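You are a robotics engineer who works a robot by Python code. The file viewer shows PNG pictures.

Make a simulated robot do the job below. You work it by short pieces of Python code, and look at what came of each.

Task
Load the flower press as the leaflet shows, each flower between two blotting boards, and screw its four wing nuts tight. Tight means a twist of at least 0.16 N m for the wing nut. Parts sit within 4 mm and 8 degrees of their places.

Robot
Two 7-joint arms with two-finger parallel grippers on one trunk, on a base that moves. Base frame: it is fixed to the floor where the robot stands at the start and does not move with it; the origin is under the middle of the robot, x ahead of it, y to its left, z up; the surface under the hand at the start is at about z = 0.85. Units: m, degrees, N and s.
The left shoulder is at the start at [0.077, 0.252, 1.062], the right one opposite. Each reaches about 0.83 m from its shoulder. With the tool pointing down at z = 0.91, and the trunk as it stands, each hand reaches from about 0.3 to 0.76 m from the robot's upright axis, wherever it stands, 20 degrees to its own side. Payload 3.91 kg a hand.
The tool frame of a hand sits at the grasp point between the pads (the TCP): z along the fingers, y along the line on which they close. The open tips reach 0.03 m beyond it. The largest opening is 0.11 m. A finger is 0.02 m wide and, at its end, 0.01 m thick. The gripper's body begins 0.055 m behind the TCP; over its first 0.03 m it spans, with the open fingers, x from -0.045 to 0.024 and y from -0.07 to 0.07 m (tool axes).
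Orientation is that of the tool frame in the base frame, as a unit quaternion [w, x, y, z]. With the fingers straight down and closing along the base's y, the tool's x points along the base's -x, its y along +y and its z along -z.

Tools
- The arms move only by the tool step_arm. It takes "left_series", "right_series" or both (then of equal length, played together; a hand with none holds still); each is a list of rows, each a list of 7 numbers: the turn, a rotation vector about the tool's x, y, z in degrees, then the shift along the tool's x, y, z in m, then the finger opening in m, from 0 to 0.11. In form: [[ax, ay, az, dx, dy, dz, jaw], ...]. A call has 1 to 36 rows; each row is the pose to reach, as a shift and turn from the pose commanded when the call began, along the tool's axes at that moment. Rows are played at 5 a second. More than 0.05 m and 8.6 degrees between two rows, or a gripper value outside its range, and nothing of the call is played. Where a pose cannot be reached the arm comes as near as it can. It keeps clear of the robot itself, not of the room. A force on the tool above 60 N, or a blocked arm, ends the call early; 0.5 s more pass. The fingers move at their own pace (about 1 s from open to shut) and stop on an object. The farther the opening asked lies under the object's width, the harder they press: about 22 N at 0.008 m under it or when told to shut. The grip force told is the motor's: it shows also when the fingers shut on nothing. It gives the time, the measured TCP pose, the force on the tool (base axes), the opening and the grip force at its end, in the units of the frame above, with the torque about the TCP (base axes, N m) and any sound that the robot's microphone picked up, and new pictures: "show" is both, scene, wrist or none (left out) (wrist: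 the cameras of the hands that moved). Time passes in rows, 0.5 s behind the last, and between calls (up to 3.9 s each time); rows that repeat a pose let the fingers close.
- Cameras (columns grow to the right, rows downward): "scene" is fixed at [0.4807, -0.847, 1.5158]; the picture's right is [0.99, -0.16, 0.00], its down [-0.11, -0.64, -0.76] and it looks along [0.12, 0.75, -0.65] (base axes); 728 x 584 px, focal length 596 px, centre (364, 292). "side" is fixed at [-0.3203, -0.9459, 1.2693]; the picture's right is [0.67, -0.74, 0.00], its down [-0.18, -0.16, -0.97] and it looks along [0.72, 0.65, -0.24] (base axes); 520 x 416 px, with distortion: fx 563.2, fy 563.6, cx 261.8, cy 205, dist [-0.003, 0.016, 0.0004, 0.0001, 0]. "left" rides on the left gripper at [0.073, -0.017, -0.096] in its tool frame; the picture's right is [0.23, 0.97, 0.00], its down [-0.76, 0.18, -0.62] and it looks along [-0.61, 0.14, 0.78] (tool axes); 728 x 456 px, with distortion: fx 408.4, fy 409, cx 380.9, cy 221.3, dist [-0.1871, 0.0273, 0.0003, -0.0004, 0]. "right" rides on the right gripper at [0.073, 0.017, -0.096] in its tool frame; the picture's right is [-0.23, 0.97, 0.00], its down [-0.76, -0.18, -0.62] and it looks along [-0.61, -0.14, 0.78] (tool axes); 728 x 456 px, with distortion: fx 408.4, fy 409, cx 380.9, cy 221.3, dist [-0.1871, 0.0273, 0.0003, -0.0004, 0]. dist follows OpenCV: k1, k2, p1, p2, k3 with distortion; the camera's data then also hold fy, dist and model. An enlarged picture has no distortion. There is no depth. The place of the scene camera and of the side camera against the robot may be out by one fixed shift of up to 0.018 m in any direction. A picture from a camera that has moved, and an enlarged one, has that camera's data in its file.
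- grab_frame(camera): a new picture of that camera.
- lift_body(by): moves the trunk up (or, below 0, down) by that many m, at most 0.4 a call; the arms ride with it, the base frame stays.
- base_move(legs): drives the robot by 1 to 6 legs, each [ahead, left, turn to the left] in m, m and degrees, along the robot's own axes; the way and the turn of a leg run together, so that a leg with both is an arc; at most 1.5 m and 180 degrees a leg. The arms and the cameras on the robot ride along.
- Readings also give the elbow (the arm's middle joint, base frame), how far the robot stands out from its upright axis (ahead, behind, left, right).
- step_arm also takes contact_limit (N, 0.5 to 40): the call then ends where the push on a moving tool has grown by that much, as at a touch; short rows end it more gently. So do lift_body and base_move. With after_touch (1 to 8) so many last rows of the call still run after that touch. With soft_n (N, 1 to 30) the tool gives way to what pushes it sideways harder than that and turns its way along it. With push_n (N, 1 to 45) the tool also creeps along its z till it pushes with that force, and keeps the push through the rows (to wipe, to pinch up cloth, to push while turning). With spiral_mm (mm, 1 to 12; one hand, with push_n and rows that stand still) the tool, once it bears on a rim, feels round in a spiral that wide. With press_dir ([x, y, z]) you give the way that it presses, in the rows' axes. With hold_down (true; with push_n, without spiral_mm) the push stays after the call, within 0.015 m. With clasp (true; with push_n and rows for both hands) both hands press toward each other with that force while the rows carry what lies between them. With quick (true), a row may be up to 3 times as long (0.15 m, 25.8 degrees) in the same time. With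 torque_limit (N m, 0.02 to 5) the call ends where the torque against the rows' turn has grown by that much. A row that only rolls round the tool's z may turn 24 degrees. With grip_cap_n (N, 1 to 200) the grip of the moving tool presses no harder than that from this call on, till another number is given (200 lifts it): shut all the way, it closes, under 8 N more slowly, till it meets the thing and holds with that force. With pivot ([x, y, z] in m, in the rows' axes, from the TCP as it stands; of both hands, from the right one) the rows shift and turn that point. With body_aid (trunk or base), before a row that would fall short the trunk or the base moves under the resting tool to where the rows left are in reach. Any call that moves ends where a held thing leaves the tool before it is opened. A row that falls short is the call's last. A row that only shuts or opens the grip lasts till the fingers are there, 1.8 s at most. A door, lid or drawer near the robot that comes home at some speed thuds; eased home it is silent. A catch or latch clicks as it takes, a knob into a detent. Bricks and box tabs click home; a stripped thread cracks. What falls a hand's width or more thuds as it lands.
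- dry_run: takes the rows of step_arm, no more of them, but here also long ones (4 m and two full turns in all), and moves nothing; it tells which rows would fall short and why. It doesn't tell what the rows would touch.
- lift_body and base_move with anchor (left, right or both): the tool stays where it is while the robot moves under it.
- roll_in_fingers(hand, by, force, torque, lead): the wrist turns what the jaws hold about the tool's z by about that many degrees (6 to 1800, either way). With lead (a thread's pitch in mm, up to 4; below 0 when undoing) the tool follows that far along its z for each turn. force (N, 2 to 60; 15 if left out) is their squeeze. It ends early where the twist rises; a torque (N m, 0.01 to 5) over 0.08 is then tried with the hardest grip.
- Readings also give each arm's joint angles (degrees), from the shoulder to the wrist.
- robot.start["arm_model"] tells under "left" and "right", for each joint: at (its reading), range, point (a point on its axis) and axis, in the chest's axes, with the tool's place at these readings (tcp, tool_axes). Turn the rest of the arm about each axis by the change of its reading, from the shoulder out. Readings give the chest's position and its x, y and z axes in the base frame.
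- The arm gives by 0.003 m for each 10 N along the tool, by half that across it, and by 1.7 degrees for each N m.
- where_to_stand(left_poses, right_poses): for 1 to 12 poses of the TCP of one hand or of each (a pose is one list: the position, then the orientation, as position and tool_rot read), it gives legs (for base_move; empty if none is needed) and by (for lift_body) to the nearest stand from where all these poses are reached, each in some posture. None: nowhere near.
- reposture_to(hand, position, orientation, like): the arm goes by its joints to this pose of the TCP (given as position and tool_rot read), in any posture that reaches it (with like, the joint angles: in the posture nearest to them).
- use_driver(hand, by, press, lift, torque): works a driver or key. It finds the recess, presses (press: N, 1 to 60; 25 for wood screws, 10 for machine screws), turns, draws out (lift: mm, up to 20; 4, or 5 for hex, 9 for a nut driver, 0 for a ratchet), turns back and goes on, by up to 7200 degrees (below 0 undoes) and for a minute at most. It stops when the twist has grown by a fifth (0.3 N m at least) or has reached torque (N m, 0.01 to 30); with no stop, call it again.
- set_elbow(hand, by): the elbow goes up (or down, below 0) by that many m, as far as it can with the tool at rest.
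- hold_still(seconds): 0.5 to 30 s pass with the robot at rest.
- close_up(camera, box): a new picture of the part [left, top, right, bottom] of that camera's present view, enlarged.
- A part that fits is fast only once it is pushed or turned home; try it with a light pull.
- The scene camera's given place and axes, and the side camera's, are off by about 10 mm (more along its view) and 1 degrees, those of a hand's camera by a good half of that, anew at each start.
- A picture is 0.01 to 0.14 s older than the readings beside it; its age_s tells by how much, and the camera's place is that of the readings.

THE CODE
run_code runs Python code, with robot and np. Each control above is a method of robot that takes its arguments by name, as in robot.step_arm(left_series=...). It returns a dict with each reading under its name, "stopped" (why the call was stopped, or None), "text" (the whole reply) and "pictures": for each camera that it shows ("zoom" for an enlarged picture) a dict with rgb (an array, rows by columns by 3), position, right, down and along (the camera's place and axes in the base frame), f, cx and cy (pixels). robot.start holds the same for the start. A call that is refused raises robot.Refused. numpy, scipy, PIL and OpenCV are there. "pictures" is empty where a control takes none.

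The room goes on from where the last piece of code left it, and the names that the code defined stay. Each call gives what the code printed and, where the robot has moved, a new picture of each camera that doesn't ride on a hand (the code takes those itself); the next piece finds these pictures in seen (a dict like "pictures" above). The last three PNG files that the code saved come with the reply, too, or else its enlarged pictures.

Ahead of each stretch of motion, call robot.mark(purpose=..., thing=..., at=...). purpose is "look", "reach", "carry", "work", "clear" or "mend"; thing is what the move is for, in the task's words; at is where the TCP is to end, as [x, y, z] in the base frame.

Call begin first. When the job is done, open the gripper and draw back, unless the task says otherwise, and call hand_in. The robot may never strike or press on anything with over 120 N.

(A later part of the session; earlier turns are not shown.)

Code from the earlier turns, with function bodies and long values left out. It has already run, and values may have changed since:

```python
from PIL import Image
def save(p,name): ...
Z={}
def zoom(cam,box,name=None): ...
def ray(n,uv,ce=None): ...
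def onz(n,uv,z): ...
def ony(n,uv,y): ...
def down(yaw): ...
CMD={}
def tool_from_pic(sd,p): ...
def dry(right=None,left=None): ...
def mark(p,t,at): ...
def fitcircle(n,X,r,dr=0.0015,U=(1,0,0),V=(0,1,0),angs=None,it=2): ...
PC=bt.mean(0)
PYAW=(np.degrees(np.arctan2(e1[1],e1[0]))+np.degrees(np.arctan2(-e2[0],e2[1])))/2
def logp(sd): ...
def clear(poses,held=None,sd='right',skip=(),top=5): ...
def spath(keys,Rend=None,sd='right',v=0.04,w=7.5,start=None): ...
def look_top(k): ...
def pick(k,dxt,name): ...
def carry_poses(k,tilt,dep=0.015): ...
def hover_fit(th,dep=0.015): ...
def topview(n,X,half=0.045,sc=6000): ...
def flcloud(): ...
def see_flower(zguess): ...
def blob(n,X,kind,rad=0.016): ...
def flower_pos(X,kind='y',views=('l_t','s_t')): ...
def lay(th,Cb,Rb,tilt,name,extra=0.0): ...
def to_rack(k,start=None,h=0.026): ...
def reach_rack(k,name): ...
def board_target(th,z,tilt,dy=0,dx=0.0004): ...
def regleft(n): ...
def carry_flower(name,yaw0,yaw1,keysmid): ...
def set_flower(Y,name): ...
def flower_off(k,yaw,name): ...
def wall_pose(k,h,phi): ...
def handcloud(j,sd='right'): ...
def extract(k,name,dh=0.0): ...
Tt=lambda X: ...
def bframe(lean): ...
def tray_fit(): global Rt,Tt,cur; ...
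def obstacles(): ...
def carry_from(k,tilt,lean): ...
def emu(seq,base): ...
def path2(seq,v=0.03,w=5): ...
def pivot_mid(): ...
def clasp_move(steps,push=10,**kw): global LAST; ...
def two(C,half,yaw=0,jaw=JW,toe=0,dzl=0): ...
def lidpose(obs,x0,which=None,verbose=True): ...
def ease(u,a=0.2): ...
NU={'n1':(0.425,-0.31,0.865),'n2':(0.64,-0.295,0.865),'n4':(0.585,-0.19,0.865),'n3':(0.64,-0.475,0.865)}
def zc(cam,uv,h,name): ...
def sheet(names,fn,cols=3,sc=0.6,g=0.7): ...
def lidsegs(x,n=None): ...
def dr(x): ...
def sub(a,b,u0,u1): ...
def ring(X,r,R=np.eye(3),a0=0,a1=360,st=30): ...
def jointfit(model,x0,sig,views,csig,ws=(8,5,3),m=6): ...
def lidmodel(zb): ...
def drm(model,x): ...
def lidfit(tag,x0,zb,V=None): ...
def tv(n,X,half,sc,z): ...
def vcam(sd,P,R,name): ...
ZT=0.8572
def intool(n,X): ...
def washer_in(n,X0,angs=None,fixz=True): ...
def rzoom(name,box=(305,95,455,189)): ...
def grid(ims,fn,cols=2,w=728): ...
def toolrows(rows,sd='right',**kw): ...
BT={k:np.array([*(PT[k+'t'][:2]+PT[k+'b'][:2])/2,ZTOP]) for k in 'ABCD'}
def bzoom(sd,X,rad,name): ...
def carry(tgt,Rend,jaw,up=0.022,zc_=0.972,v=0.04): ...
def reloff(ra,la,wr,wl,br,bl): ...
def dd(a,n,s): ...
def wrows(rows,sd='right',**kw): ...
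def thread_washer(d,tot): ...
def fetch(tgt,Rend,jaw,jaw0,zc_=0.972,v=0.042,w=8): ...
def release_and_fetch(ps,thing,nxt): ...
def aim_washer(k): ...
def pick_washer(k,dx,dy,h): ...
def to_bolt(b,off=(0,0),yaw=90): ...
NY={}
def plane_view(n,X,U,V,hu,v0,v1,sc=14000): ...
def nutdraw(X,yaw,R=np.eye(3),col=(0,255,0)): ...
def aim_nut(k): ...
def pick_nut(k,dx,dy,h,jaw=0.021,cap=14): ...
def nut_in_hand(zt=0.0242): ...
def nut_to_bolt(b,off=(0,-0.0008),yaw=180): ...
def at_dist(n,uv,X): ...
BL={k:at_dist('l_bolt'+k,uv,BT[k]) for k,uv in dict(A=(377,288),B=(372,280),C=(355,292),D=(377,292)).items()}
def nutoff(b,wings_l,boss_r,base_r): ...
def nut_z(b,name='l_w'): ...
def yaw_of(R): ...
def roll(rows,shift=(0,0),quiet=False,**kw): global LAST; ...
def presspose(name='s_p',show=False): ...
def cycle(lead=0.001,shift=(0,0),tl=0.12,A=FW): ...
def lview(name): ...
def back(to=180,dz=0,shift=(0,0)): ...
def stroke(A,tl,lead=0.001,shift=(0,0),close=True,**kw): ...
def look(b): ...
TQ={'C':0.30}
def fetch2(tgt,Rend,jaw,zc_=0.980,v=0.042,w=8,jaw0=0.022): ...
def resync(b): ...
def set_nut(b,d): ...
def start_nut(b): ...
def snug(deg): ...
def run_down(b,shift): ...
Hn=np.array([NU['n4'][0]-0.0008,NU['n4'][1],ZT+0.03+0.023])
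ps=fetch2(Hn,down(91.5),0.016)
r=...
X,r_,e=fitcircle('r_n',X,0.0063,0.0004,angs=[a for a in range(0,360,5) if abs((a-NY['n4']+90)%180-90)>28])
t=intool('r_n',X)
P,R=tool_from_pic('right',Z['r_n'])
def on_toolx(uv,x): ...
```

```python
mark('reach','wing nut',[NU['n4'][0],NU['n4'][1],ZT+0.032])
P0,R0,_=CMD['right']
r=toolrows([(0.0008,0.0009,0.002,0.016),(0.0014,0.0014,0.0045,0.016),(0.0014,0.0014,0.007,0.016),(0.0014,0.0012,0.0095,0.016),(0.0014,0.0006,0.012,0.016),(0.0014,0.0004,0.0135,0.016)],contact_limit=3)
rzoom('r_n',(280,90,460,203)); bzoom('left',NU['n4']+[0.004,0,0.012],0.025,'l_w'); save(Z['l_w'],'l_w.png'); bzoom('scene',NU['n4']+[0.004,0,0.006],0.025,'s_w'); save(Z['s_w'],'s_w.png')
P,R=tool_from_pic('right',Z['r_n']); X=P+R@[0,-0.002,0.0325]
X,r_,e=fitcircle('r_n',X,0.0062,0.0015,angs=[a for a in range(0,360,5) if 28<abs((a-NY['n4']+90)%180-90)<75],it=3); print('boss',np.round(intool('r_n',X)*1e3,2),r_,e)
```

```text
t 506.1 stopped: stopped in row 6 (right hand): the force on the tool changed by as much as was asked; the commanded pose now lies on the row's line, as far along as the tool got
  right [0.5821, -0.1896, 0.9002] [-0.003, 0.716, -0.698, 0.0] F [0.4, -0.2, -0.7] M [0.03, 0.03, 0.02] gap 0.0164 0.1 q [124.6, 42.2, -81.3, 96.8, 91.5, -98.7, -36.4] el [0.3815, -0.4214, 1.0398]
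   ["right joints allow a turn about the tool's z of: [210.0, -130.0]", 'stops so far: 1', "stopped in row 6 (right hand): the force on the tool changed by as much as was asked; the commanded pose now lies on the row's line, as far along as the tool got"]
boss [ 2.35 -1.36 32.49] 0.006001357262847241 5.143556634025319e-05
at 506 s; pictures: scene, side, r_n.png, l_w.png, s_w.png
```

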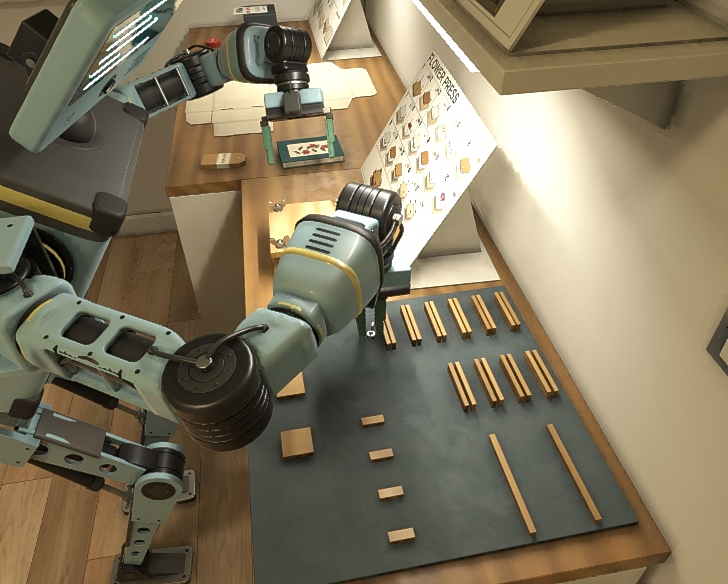

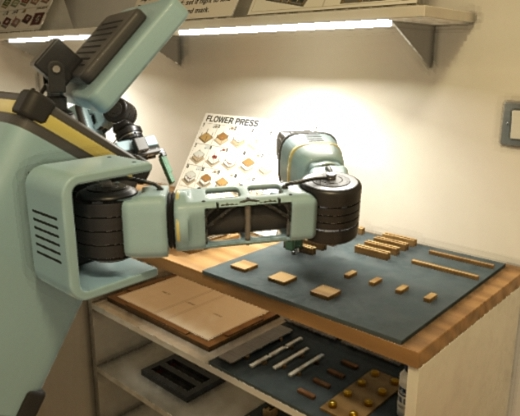

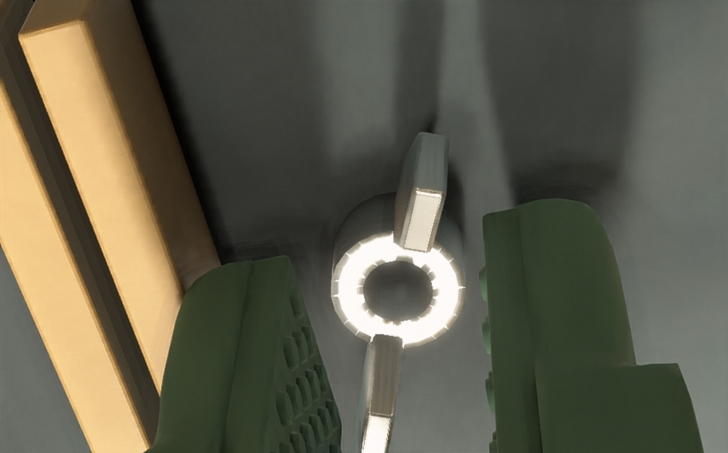

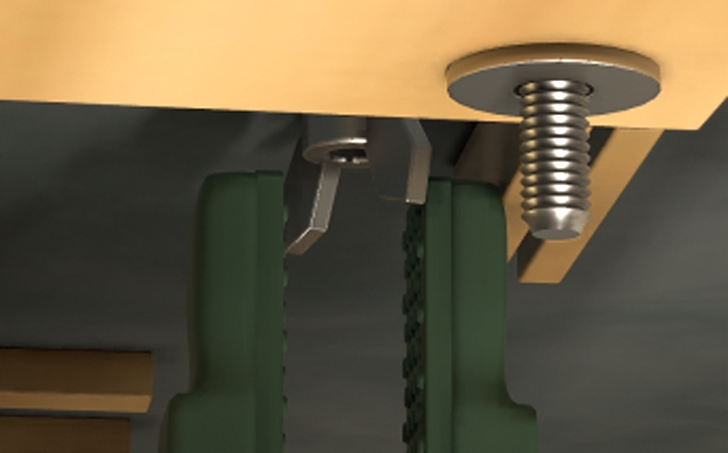

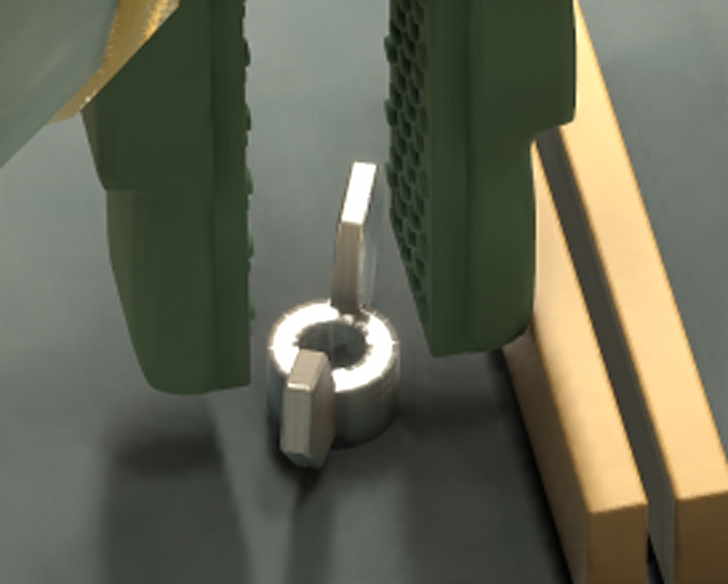

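```python
CMD['right']=[P0+R0@[0.0012,0.0006,0.0103],R0,0.016]
r=toolrows([(0.0003,0.0003,0.001,0.016)]+[(0.0005,0.0003,z*1e-3,0.016) for z in(2.5,4,5.2,6.4,7.8,9.4,10.7,11.3)],contact_limit=5)
rzoom('r_n',(280,110,460,223)); bzoom('left',NU['n4']+[0.004,0,0.012],0.025,'l_w'); save(Z['l_w'],'l_w.png'); bzoom('scene',NU['n4']+[0.004,0,0.006],0.025,'s_w'); save(Z['s_w'],'s_w.png')
```

```text
t 508.2 stopped: None
  right [0.5812, -0.1885, 0.8896] [-0.003, 0.716, -0.698, 0.0] F [0.6, -0.5, 0.2] M [0.02, 0.01, 0.0] gap 0.0165 0.0 q [123.4, 42.4, -81.6, 97.2, 90.6, -97.7, -36.4] el [0.3813, -0.4188, 1.0366]
   ["right joints allow a turn about the tool's z of: [200.0, -130.0]", 'stops so far: 1']
at 508 s; pictures: scene, side, r_n.png, l_w.png, s_w.png
```

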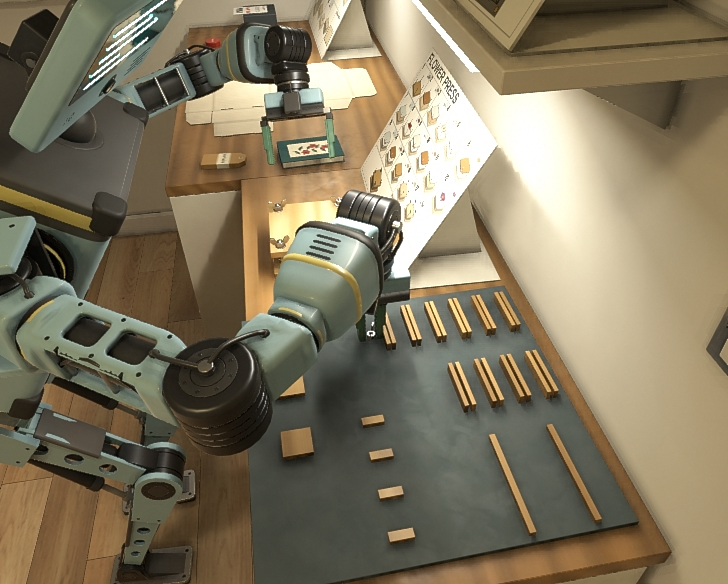

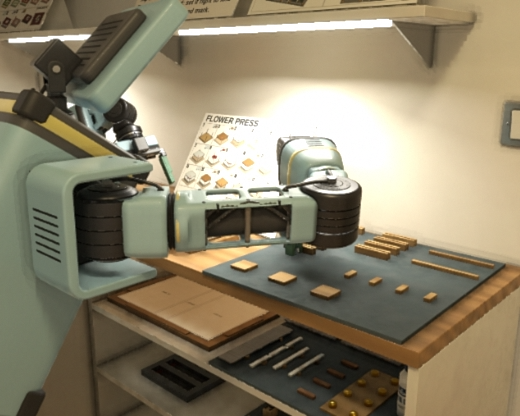

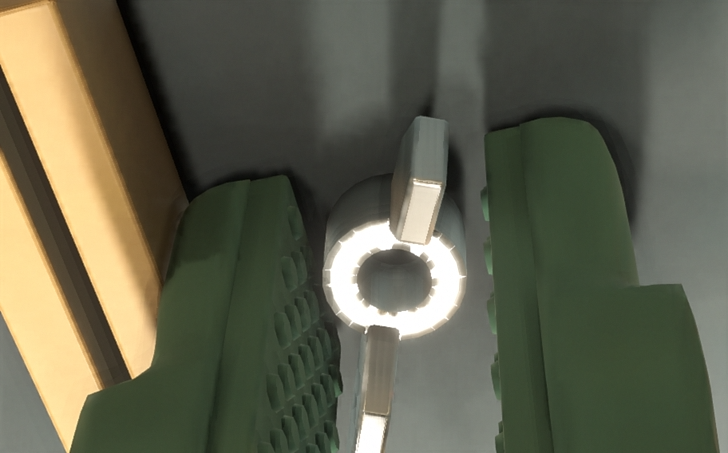

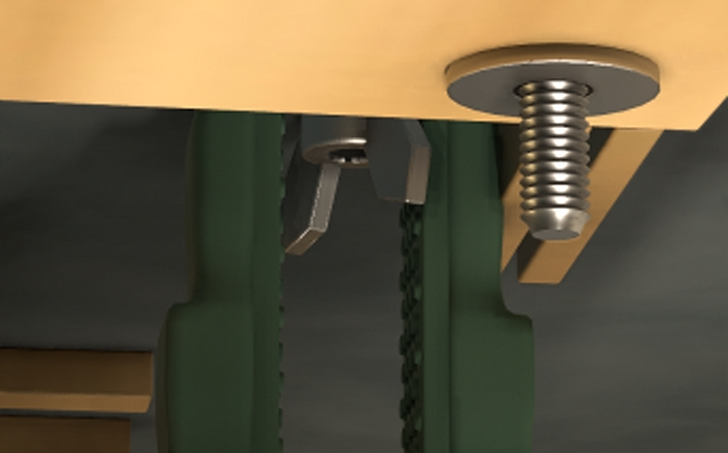

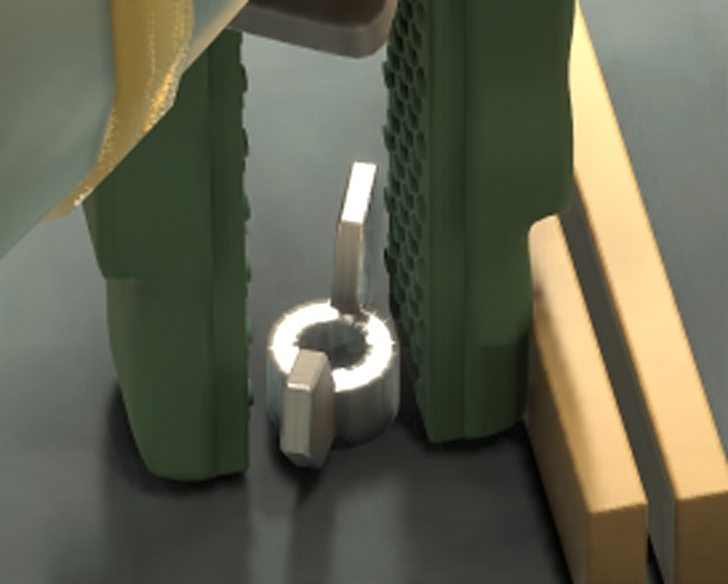

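```python
r=toolrows([(0,0,0,0.002)],grip_cap_n=14); t=nut_in_hand()
bzoom('left',BT['B']+[0,0,0.004],0.02,'l_B0'); save(Z['l_B0'],'l_w.png'); PP=presspose()
```

```text
t 508.7 stopped: None
  right [0.5812, -0.1886, 0.8895] [-0.003, 0.716, -0.698, 0.0] F [0.4, -0.4, 0.1] M [0.05, 0.03, 0.0] gap 0.0117 13.5 q [123.4, 42.4, -81.7, 97.2, 90.6, -97.7, -36.4] el [0.3813, -0.4188, 1.0366]
   ["right joints allow a turn about the tool's z of: [200.0, -130.0]", 'stops so far: 1']
boss top in tool [-0.28 -0.53 24.2 ] 0.00583 0.0002
press mm [-0.6 -1.2] deg -0.83 (23, 0.51, 0.7)
at 509 s; pictures: scene, side, o1.png, l_w.png, s_p.png
```

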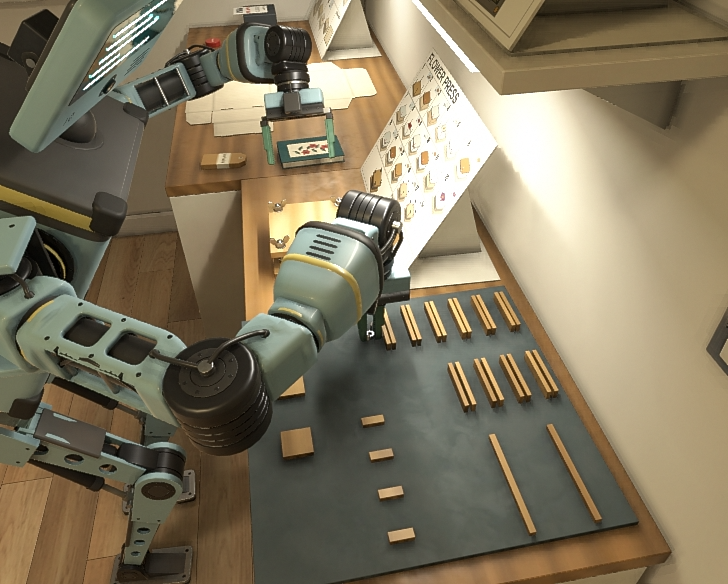

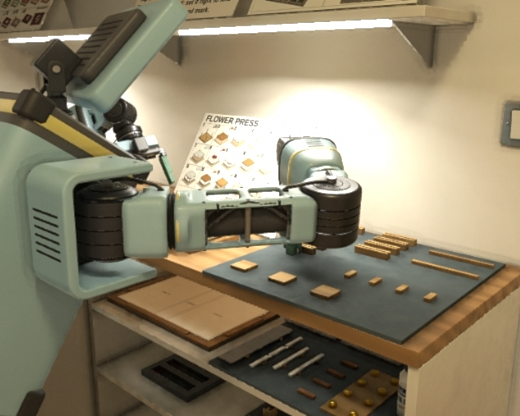

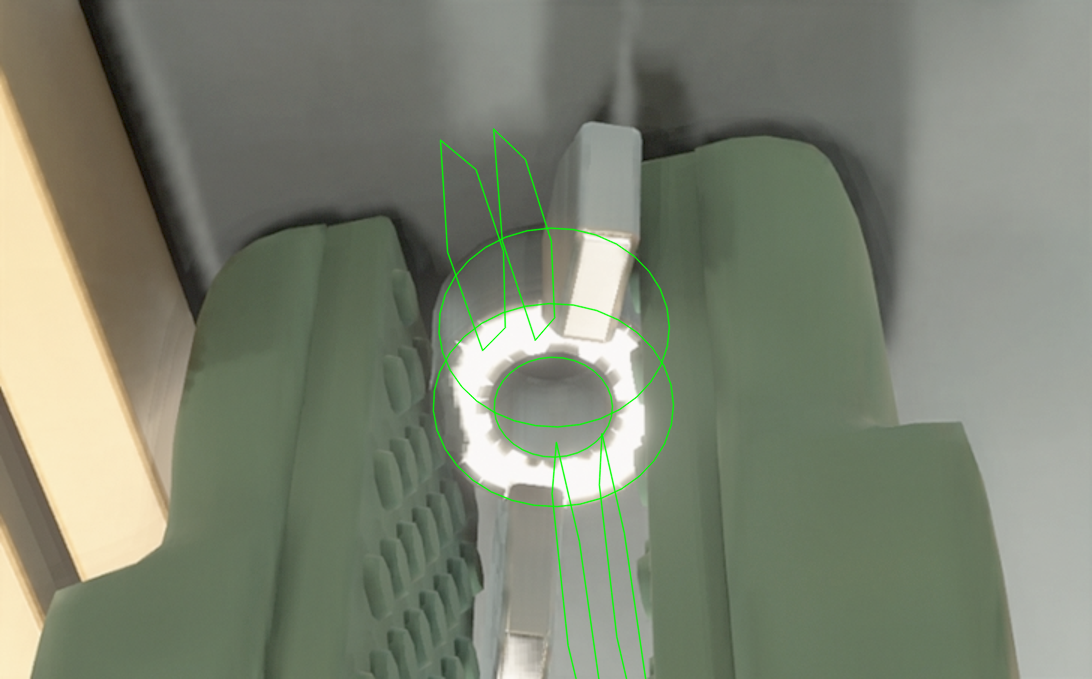

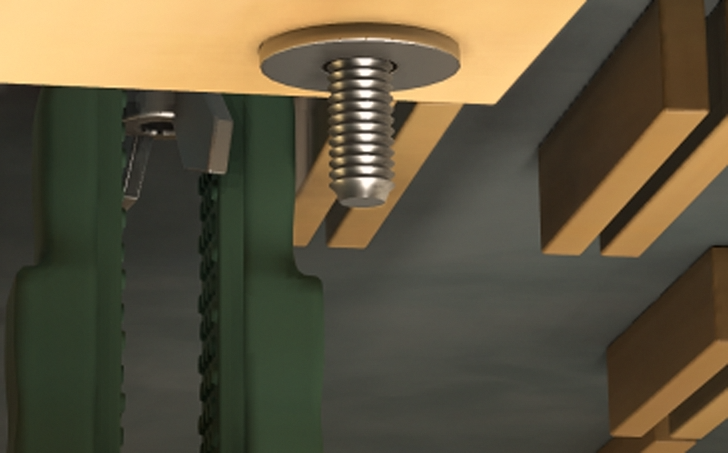

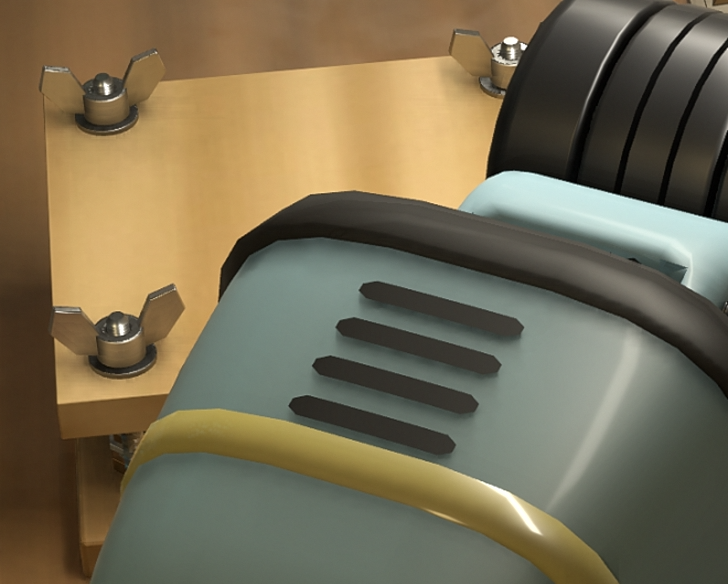

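```python
PP=np.array([PC[0]-0.001,PC[1]-0.0025,PYAW])
nut_to_bolt('B',off=(-0.0018,-0.002),yaw=201)
```

```text
clear: [(('fing', 'boltB'), 5, 14), (('fing', 'stuff'), 26, 0), (('fing', 'railsW'), 27, 0), (('fing', 'mat'), 43, 0)]
t 512.9 stopped: None
  right [0.5722, 0.0043, 0.9587] [0.001, 0.983, 0.183, -0.001] F [1.1, 0.1, -0.8] M [0.0, 0.0, 0.04] gap 0.0117 13.3 q [132.0, 13.5, -82.9, 81.7, 96.9, -100.2, -131.3] el [0.4391, -0.2659, 1.0931]
   ["right joints allow a turn about the tool's z of: [310.0, -40.0]", 'stops so far: 1']
at 513 s; pictures: scene, side, r_n.png, l_w.png
```

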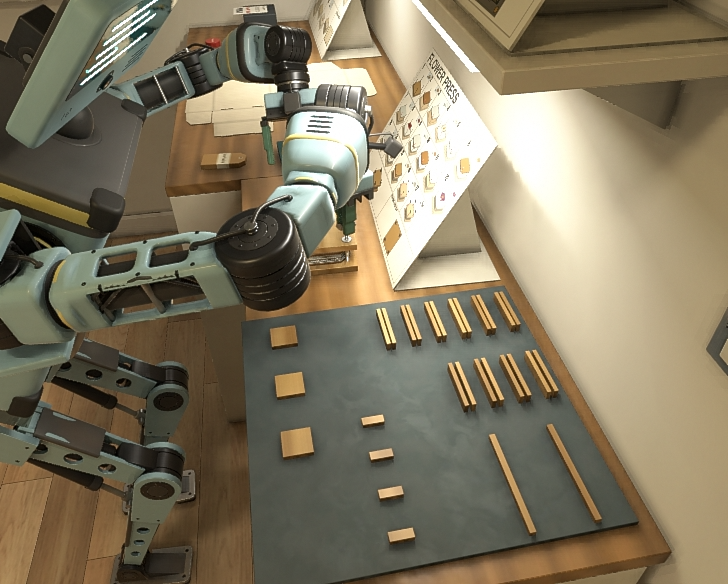

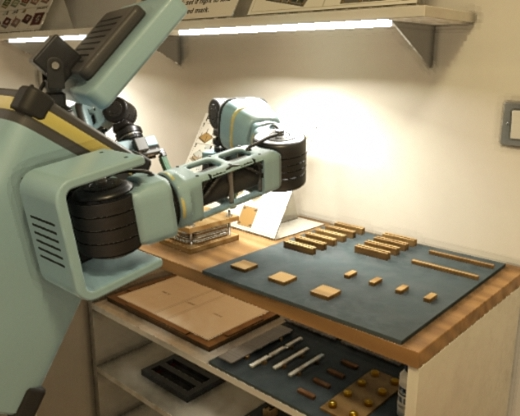

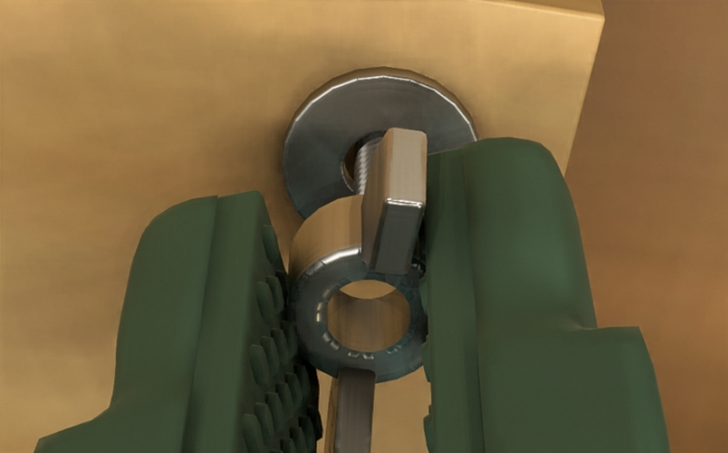

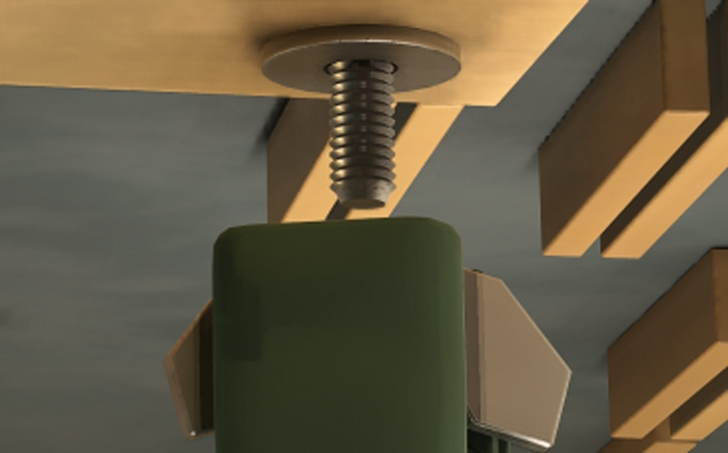

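```python
BL['B']=at_dist('l_w',(362,204),BT['B'])
d=nutoff('B',[(163,362),(571,374)],(368,316),(387,166))
```

```text
nut bottom - bolt tip mm [-0.11  1.56  3.9 ] res px [-0.2  0.1 -0.  -0.2]
at 513 s; pictures: sh.png
```

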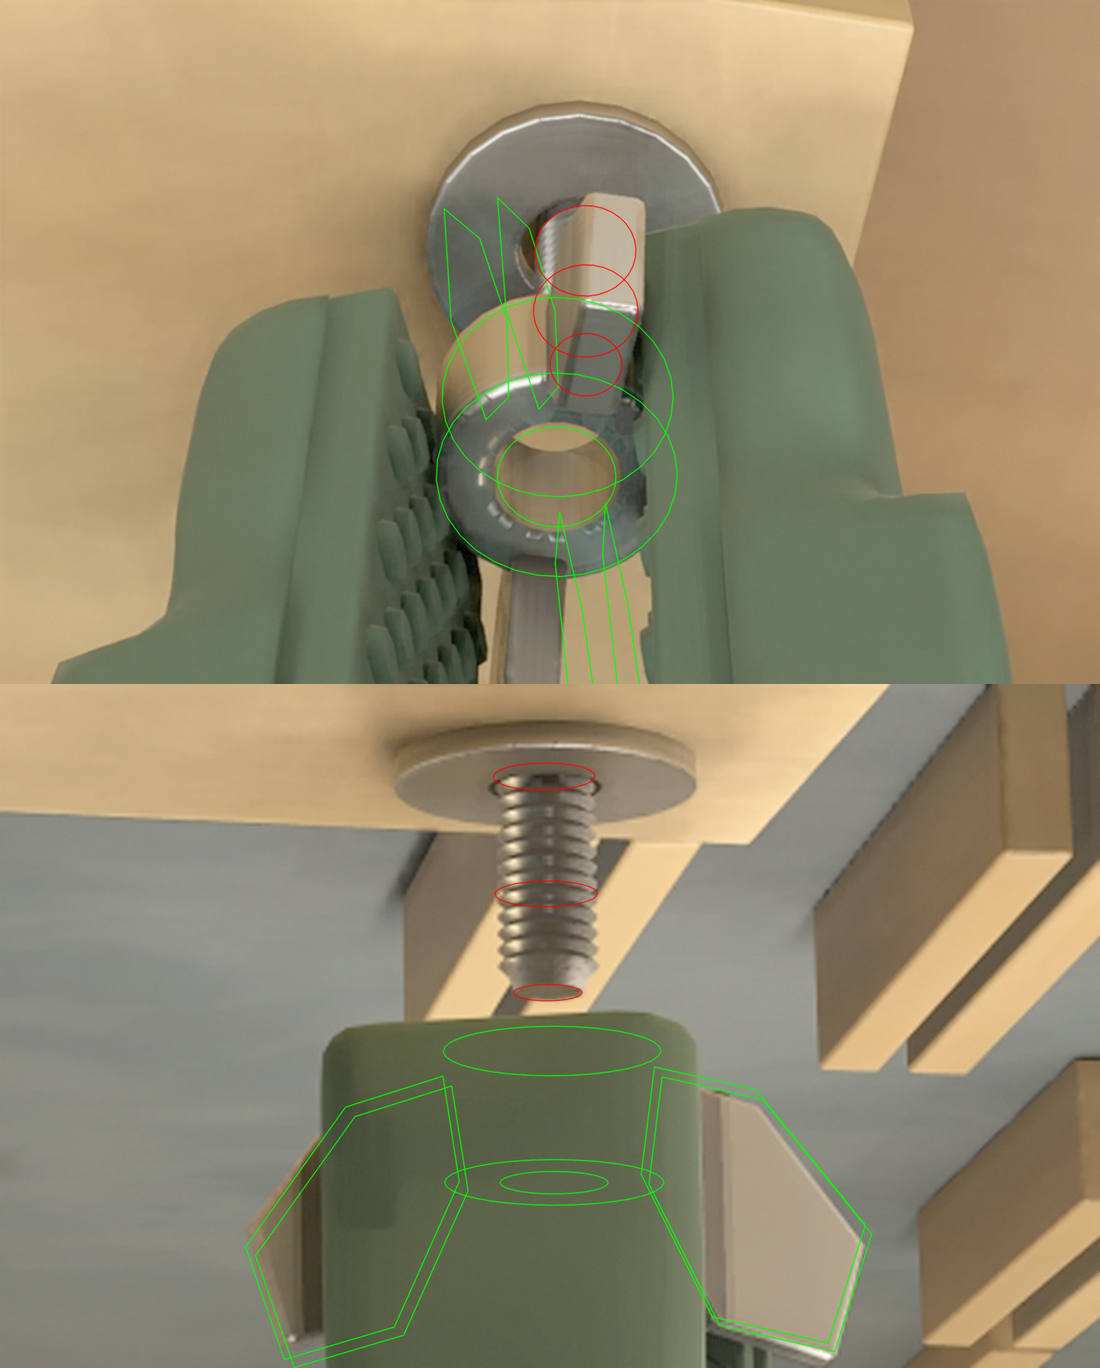

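```python
r=set_nut('B',d)
```

```text
t 515.6 stopped: stopped in row 11 (right hand): the force on the tool changed by as much as was asked; the commanded pose now lies on the row's line, as far along as the tool got
  right [0.5711, 0.0032, 0.9472] [0.001, 0.983, 0.183, -0.001] F [0.2, -0.5, -0.2] M [0.0, 0.04, -0.02] gap 0.0117 13.1 q [130.8, 14.1, -83.3, 82.7, 96.0, -99.4, -131.1] el [0.4406, -0.2718, 1.0845]
   ["right joints allow a turn about the tool's z of: [330.0, -40.0]", 'stops so far: 1', "stopped in row 11 (right hand): the force on the tool changed by as much as was asked; the commanded pose now lies on the row's line, as far along as the tool got"]
at 516 s; pictures: scene, side, r_n.png, l_w.png
```

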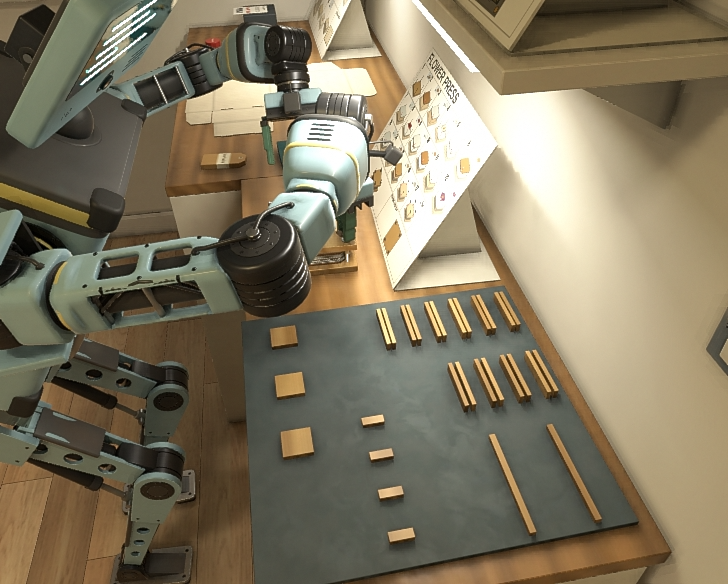

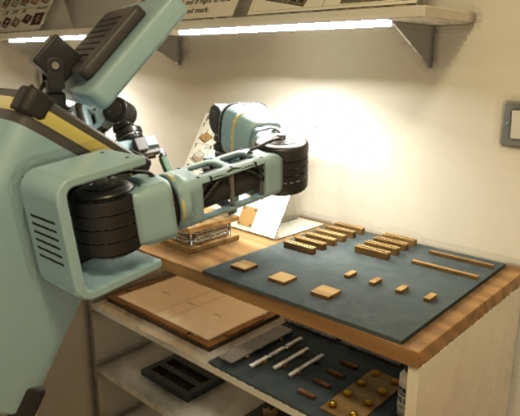

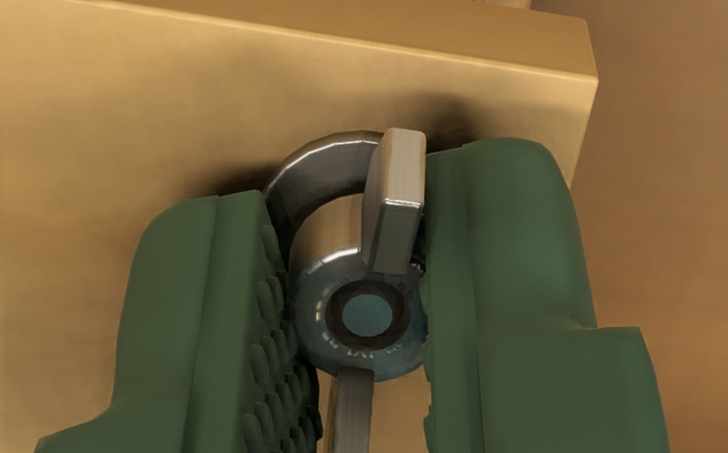

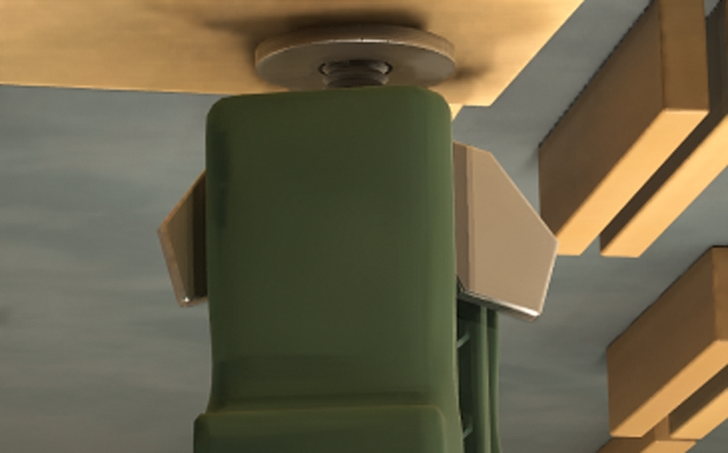

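```python
mark('work','wing nut',CMD['right'][0]-[0,0,0.004])
r=roll([(a,0,0.002) for a in [6,20,38,56,74,92,110,128,146,164,182,195,201]],quiet=True,push_n=4,torque_limit=0.15)
ims=[]
if not r['stopped']:
    CMD['right'][0]=CMD['right'][0]+[0,0,-0.0026]; r=back(dz=-0.0021); ims=look('B')
    r=cycle(lead=0.0009,tl=0.15)
ims+=look('B'); grid(ims,'sh.png')
```

```text
t 518.8 yaw -0.1 [0.5725, 0.0026, 0.9459] F [2.3, 1.1, 4.1] M [-0.01, -0.09, 0.05] gap 0.0117 13.3
t 521.7 yaw 180.1 [0.572, 0.003, 0.9481] F [-0.1, 0.6, 1.0] M [0.01, 0.02, -0.04] gap 0.0319 0.0
t 524.6 yaw 0.1 [0.5739, 0.0021, 0.9465] F [0.5, -2.6, 0.9] M [-0.07, -0.05, 0.02] gap 0.0118 14.4
t 527.2 yaw 180.3 [0.5719, 0.0028, 0.9471] F [0.7, 0.6, -0.3] M [0.01, -0.02, 0.03] gap 0.0315 0.0
at 527 s; pictures: scene, side, r_n.png, sh.png
```

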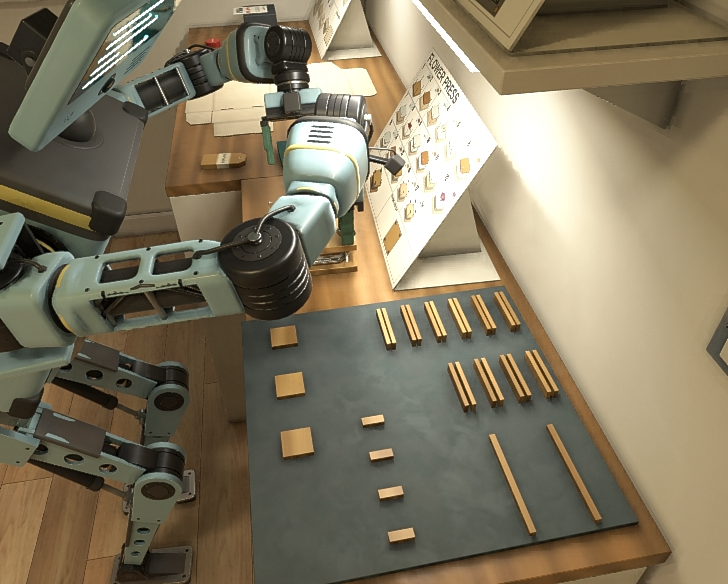

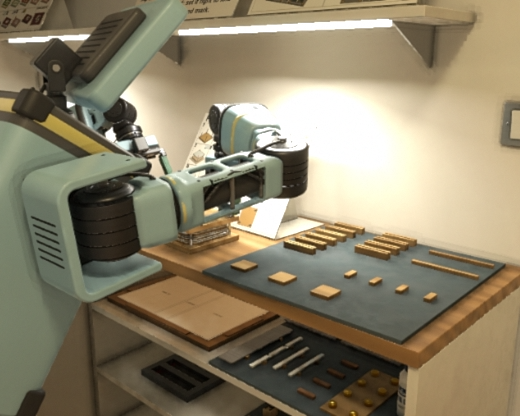

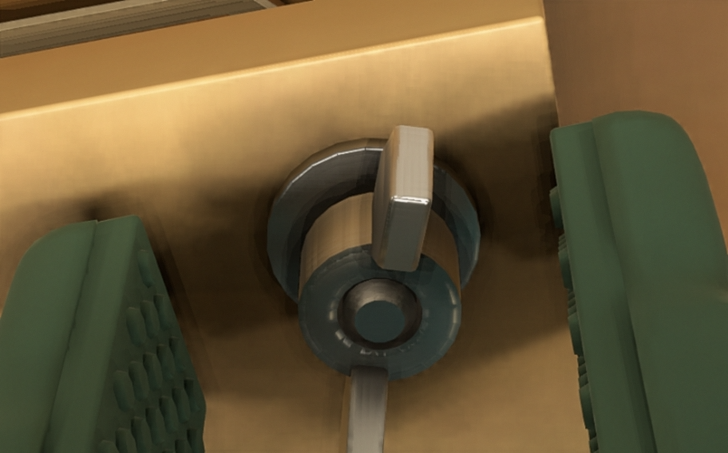

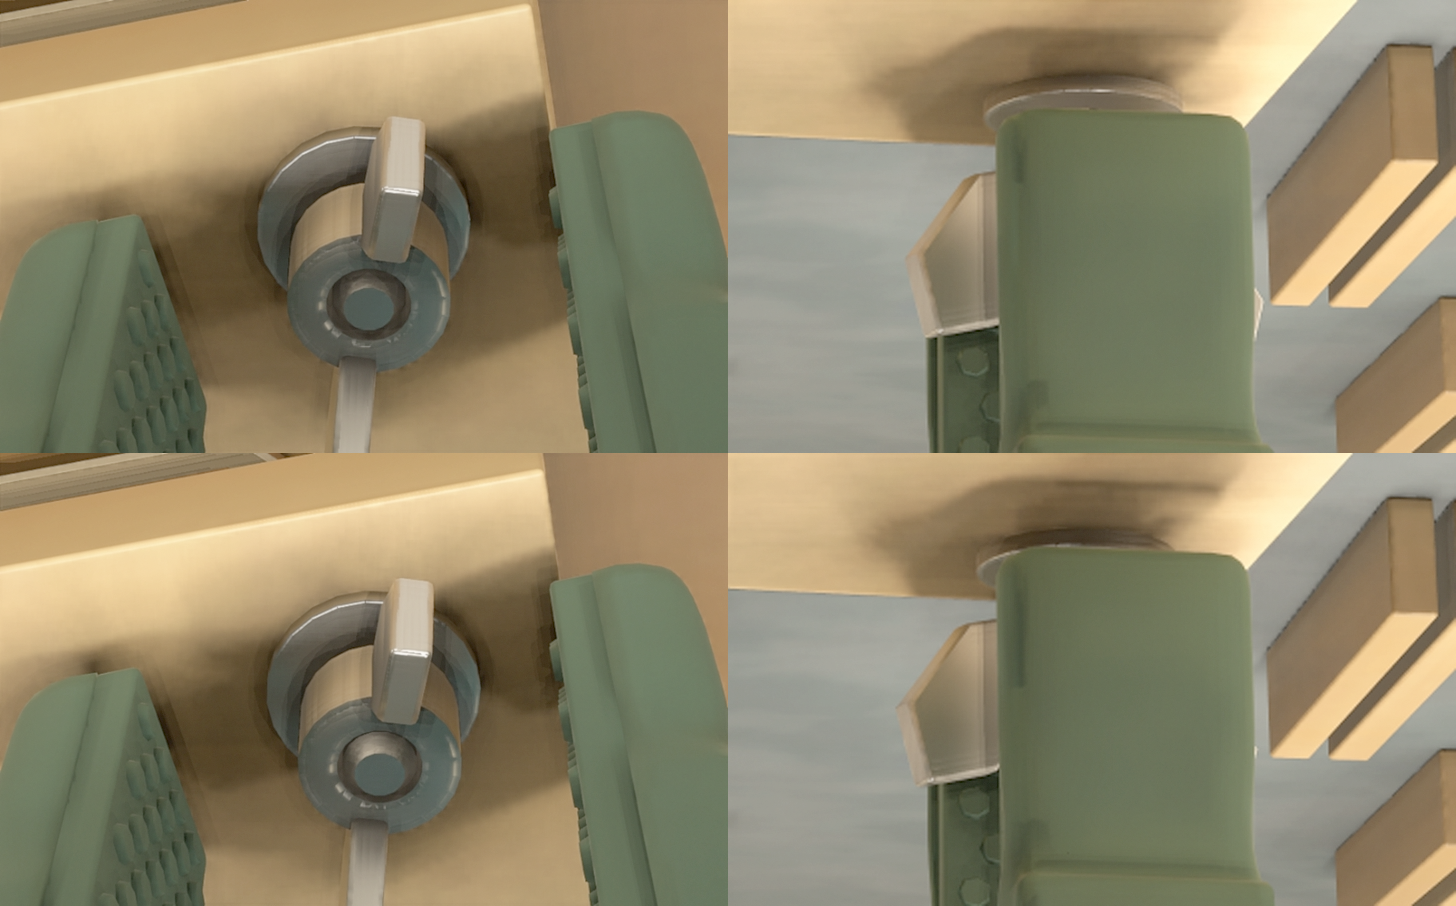

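```python
ims=[]
for i in range(5):
    r=cycle(lead=0.001,tl=0.15,shift=(0.0001,0.0006) if i==0 else (0,0))
    if r['stopped']: break
ims+=look('B')
if not r['stopped']:
    r=stroke([6,22,40,58,76,92,106,117,125]+list(range(131,222,5)),0.17); ims+=look('B')
grid(ims,'sh.png')
```

```text
t 530.4 yaw 0.2 [0.573, 0.0023, 0.9454] F [-0.8, -0.2, -0.2] M [-0.02, -0.03, -0.03] gap 0.0115 13.8
t 533.3 yaw 180.1 [0.5713, 0.0003, 0.9456] F [0.2, 0.1, 0.5] M [-0.01, -0.01, -0.02] gap 0.0314 0.1
t 536.4 yaw -0.1 [0.5716, 0.0002, 0.9451] F [1.3, -1.6, -0.2] M [-0.04, -0.03, 0.03] gap 0.0115 13.8
t 539.2 yaw 180.2 [0.5722, 0.0023, 0.9457] F [-0.1, 0.9, 0.4] M [0.0, -0.01, -0.01] gap 0.0326 0.0
t 542.9 yaw 0.3 [0.5723, 0.003, 0.9456] F [0.9, -1.1, -0.3] M [-0.03, -0.04, -0.03] gap 0.0115 12.8
t 546.1 yaw 180.0 [0.5722, 0.0034, 0.9461] F [0.0, -0.4, 0.7] M [-0.01, 0.01, -0.04] gap 0.0319 0.2
t 549.2 yaw 0.1 [0.5719, 0.0014, 0.9437] F [1.0, -1.8, 0.1] M [0.0, -0.04, -0.02] gap 0.0118 14.3
t 552.3 yaw 180.3 [0.5734, 0.0025, 0.9442] F [0.6, 0.3, 0.5] M [0.02, 0.01, 0.0] gap 0.0315 0.0
t 556.1 yaw 0.1 [0.5734, 0.0027, 0.9447] F [1.1, -1.7, 0.9] M [-0.08, -0.04, 0.05] gap 0.0116 12.9
t 559.8 yaw 180.1 [0.5733, 0.0026, 0.9455] F [-0.2, 0.0, 0.4] M [0.01, -0.02, 0.0] gap 0.0314 0.1
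t 566.7 stopped: stopped in row 24 (right hand): the torque grew by the amount asked; the commanded pose is now the measured one
  right [0.5724, 0.0031, 0.9416] [0.002, 0.079, 0.997, -0.002] F [0.4, 0.2, 0.7] M [0.0, 0.02, -0.01] gap 0.0117 11.6 q [136.9, 14.6, -90.3, 83.3, 101.7, -94.4, 78.7] el [0.4357, -0.2748, 1.1]
   ["right joints allow a turn about the tool's z of: [110.0, -250.0]", 'stops so far: 1', 'stopped in row 24 (right hand): the torque grew by the amount asked; the commanded pose is now the measured one']
at 567 s; pictures: scene, side, r_n.png, sh.png
```

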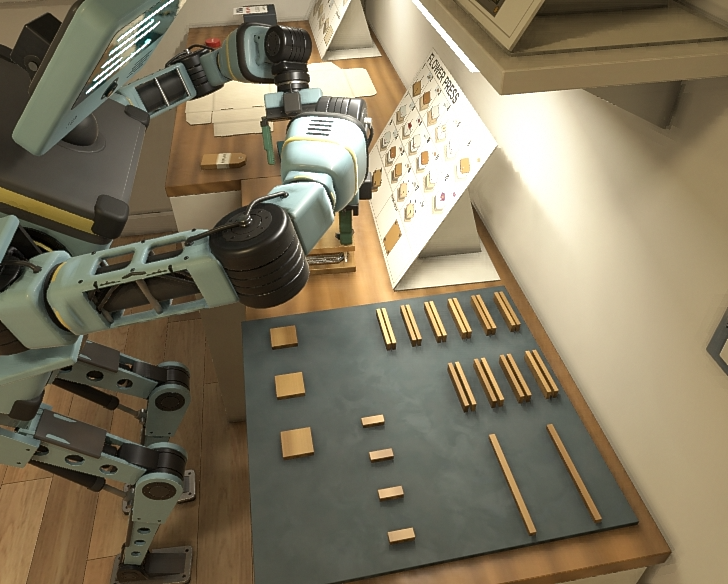

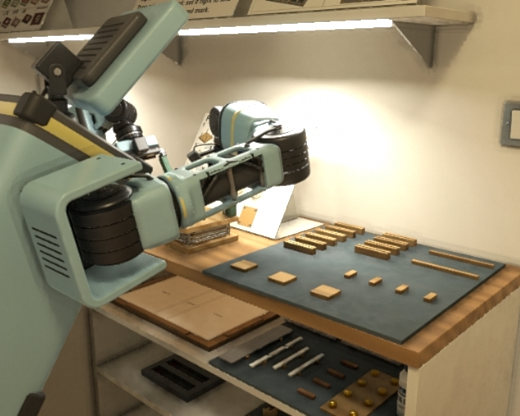

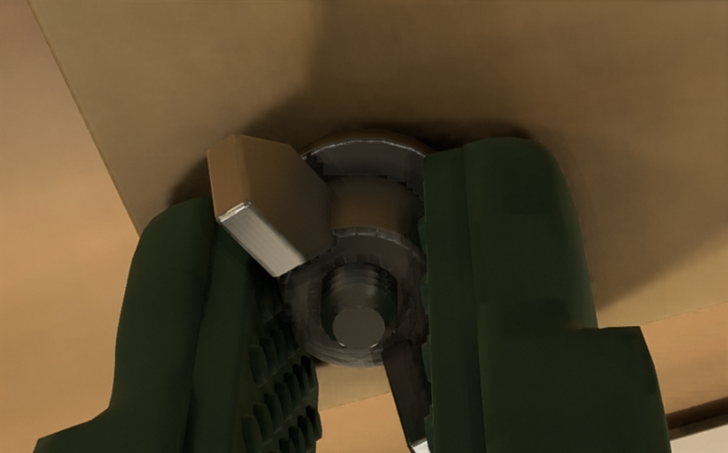

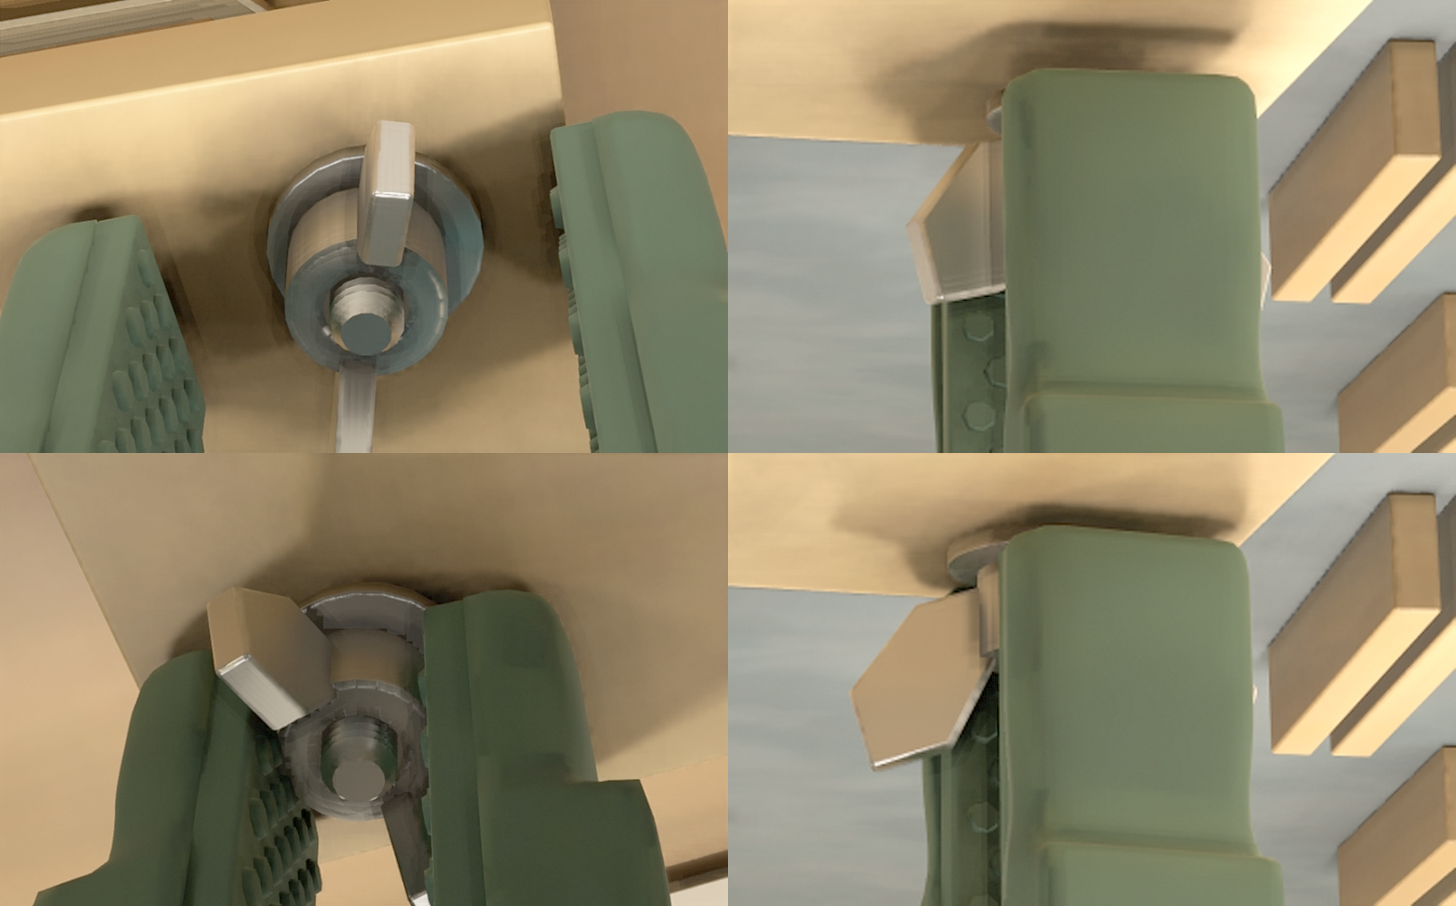

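```python
r=snug(10); ims=look('B'); zoom('scene',[262,192,372,280],'s_p'); grid(ims,'sh.png')
```

```text
t 567.9 yaw -18.5 [0.572, 0.0029, 0.9416] F [0.2, -0.2, 1.0] M [-0.1, 0.0, 0.25] gap 0.0126 13.6
at 568 s; pictures: scene, side, r_n.png, s_p.png, sh.png
```

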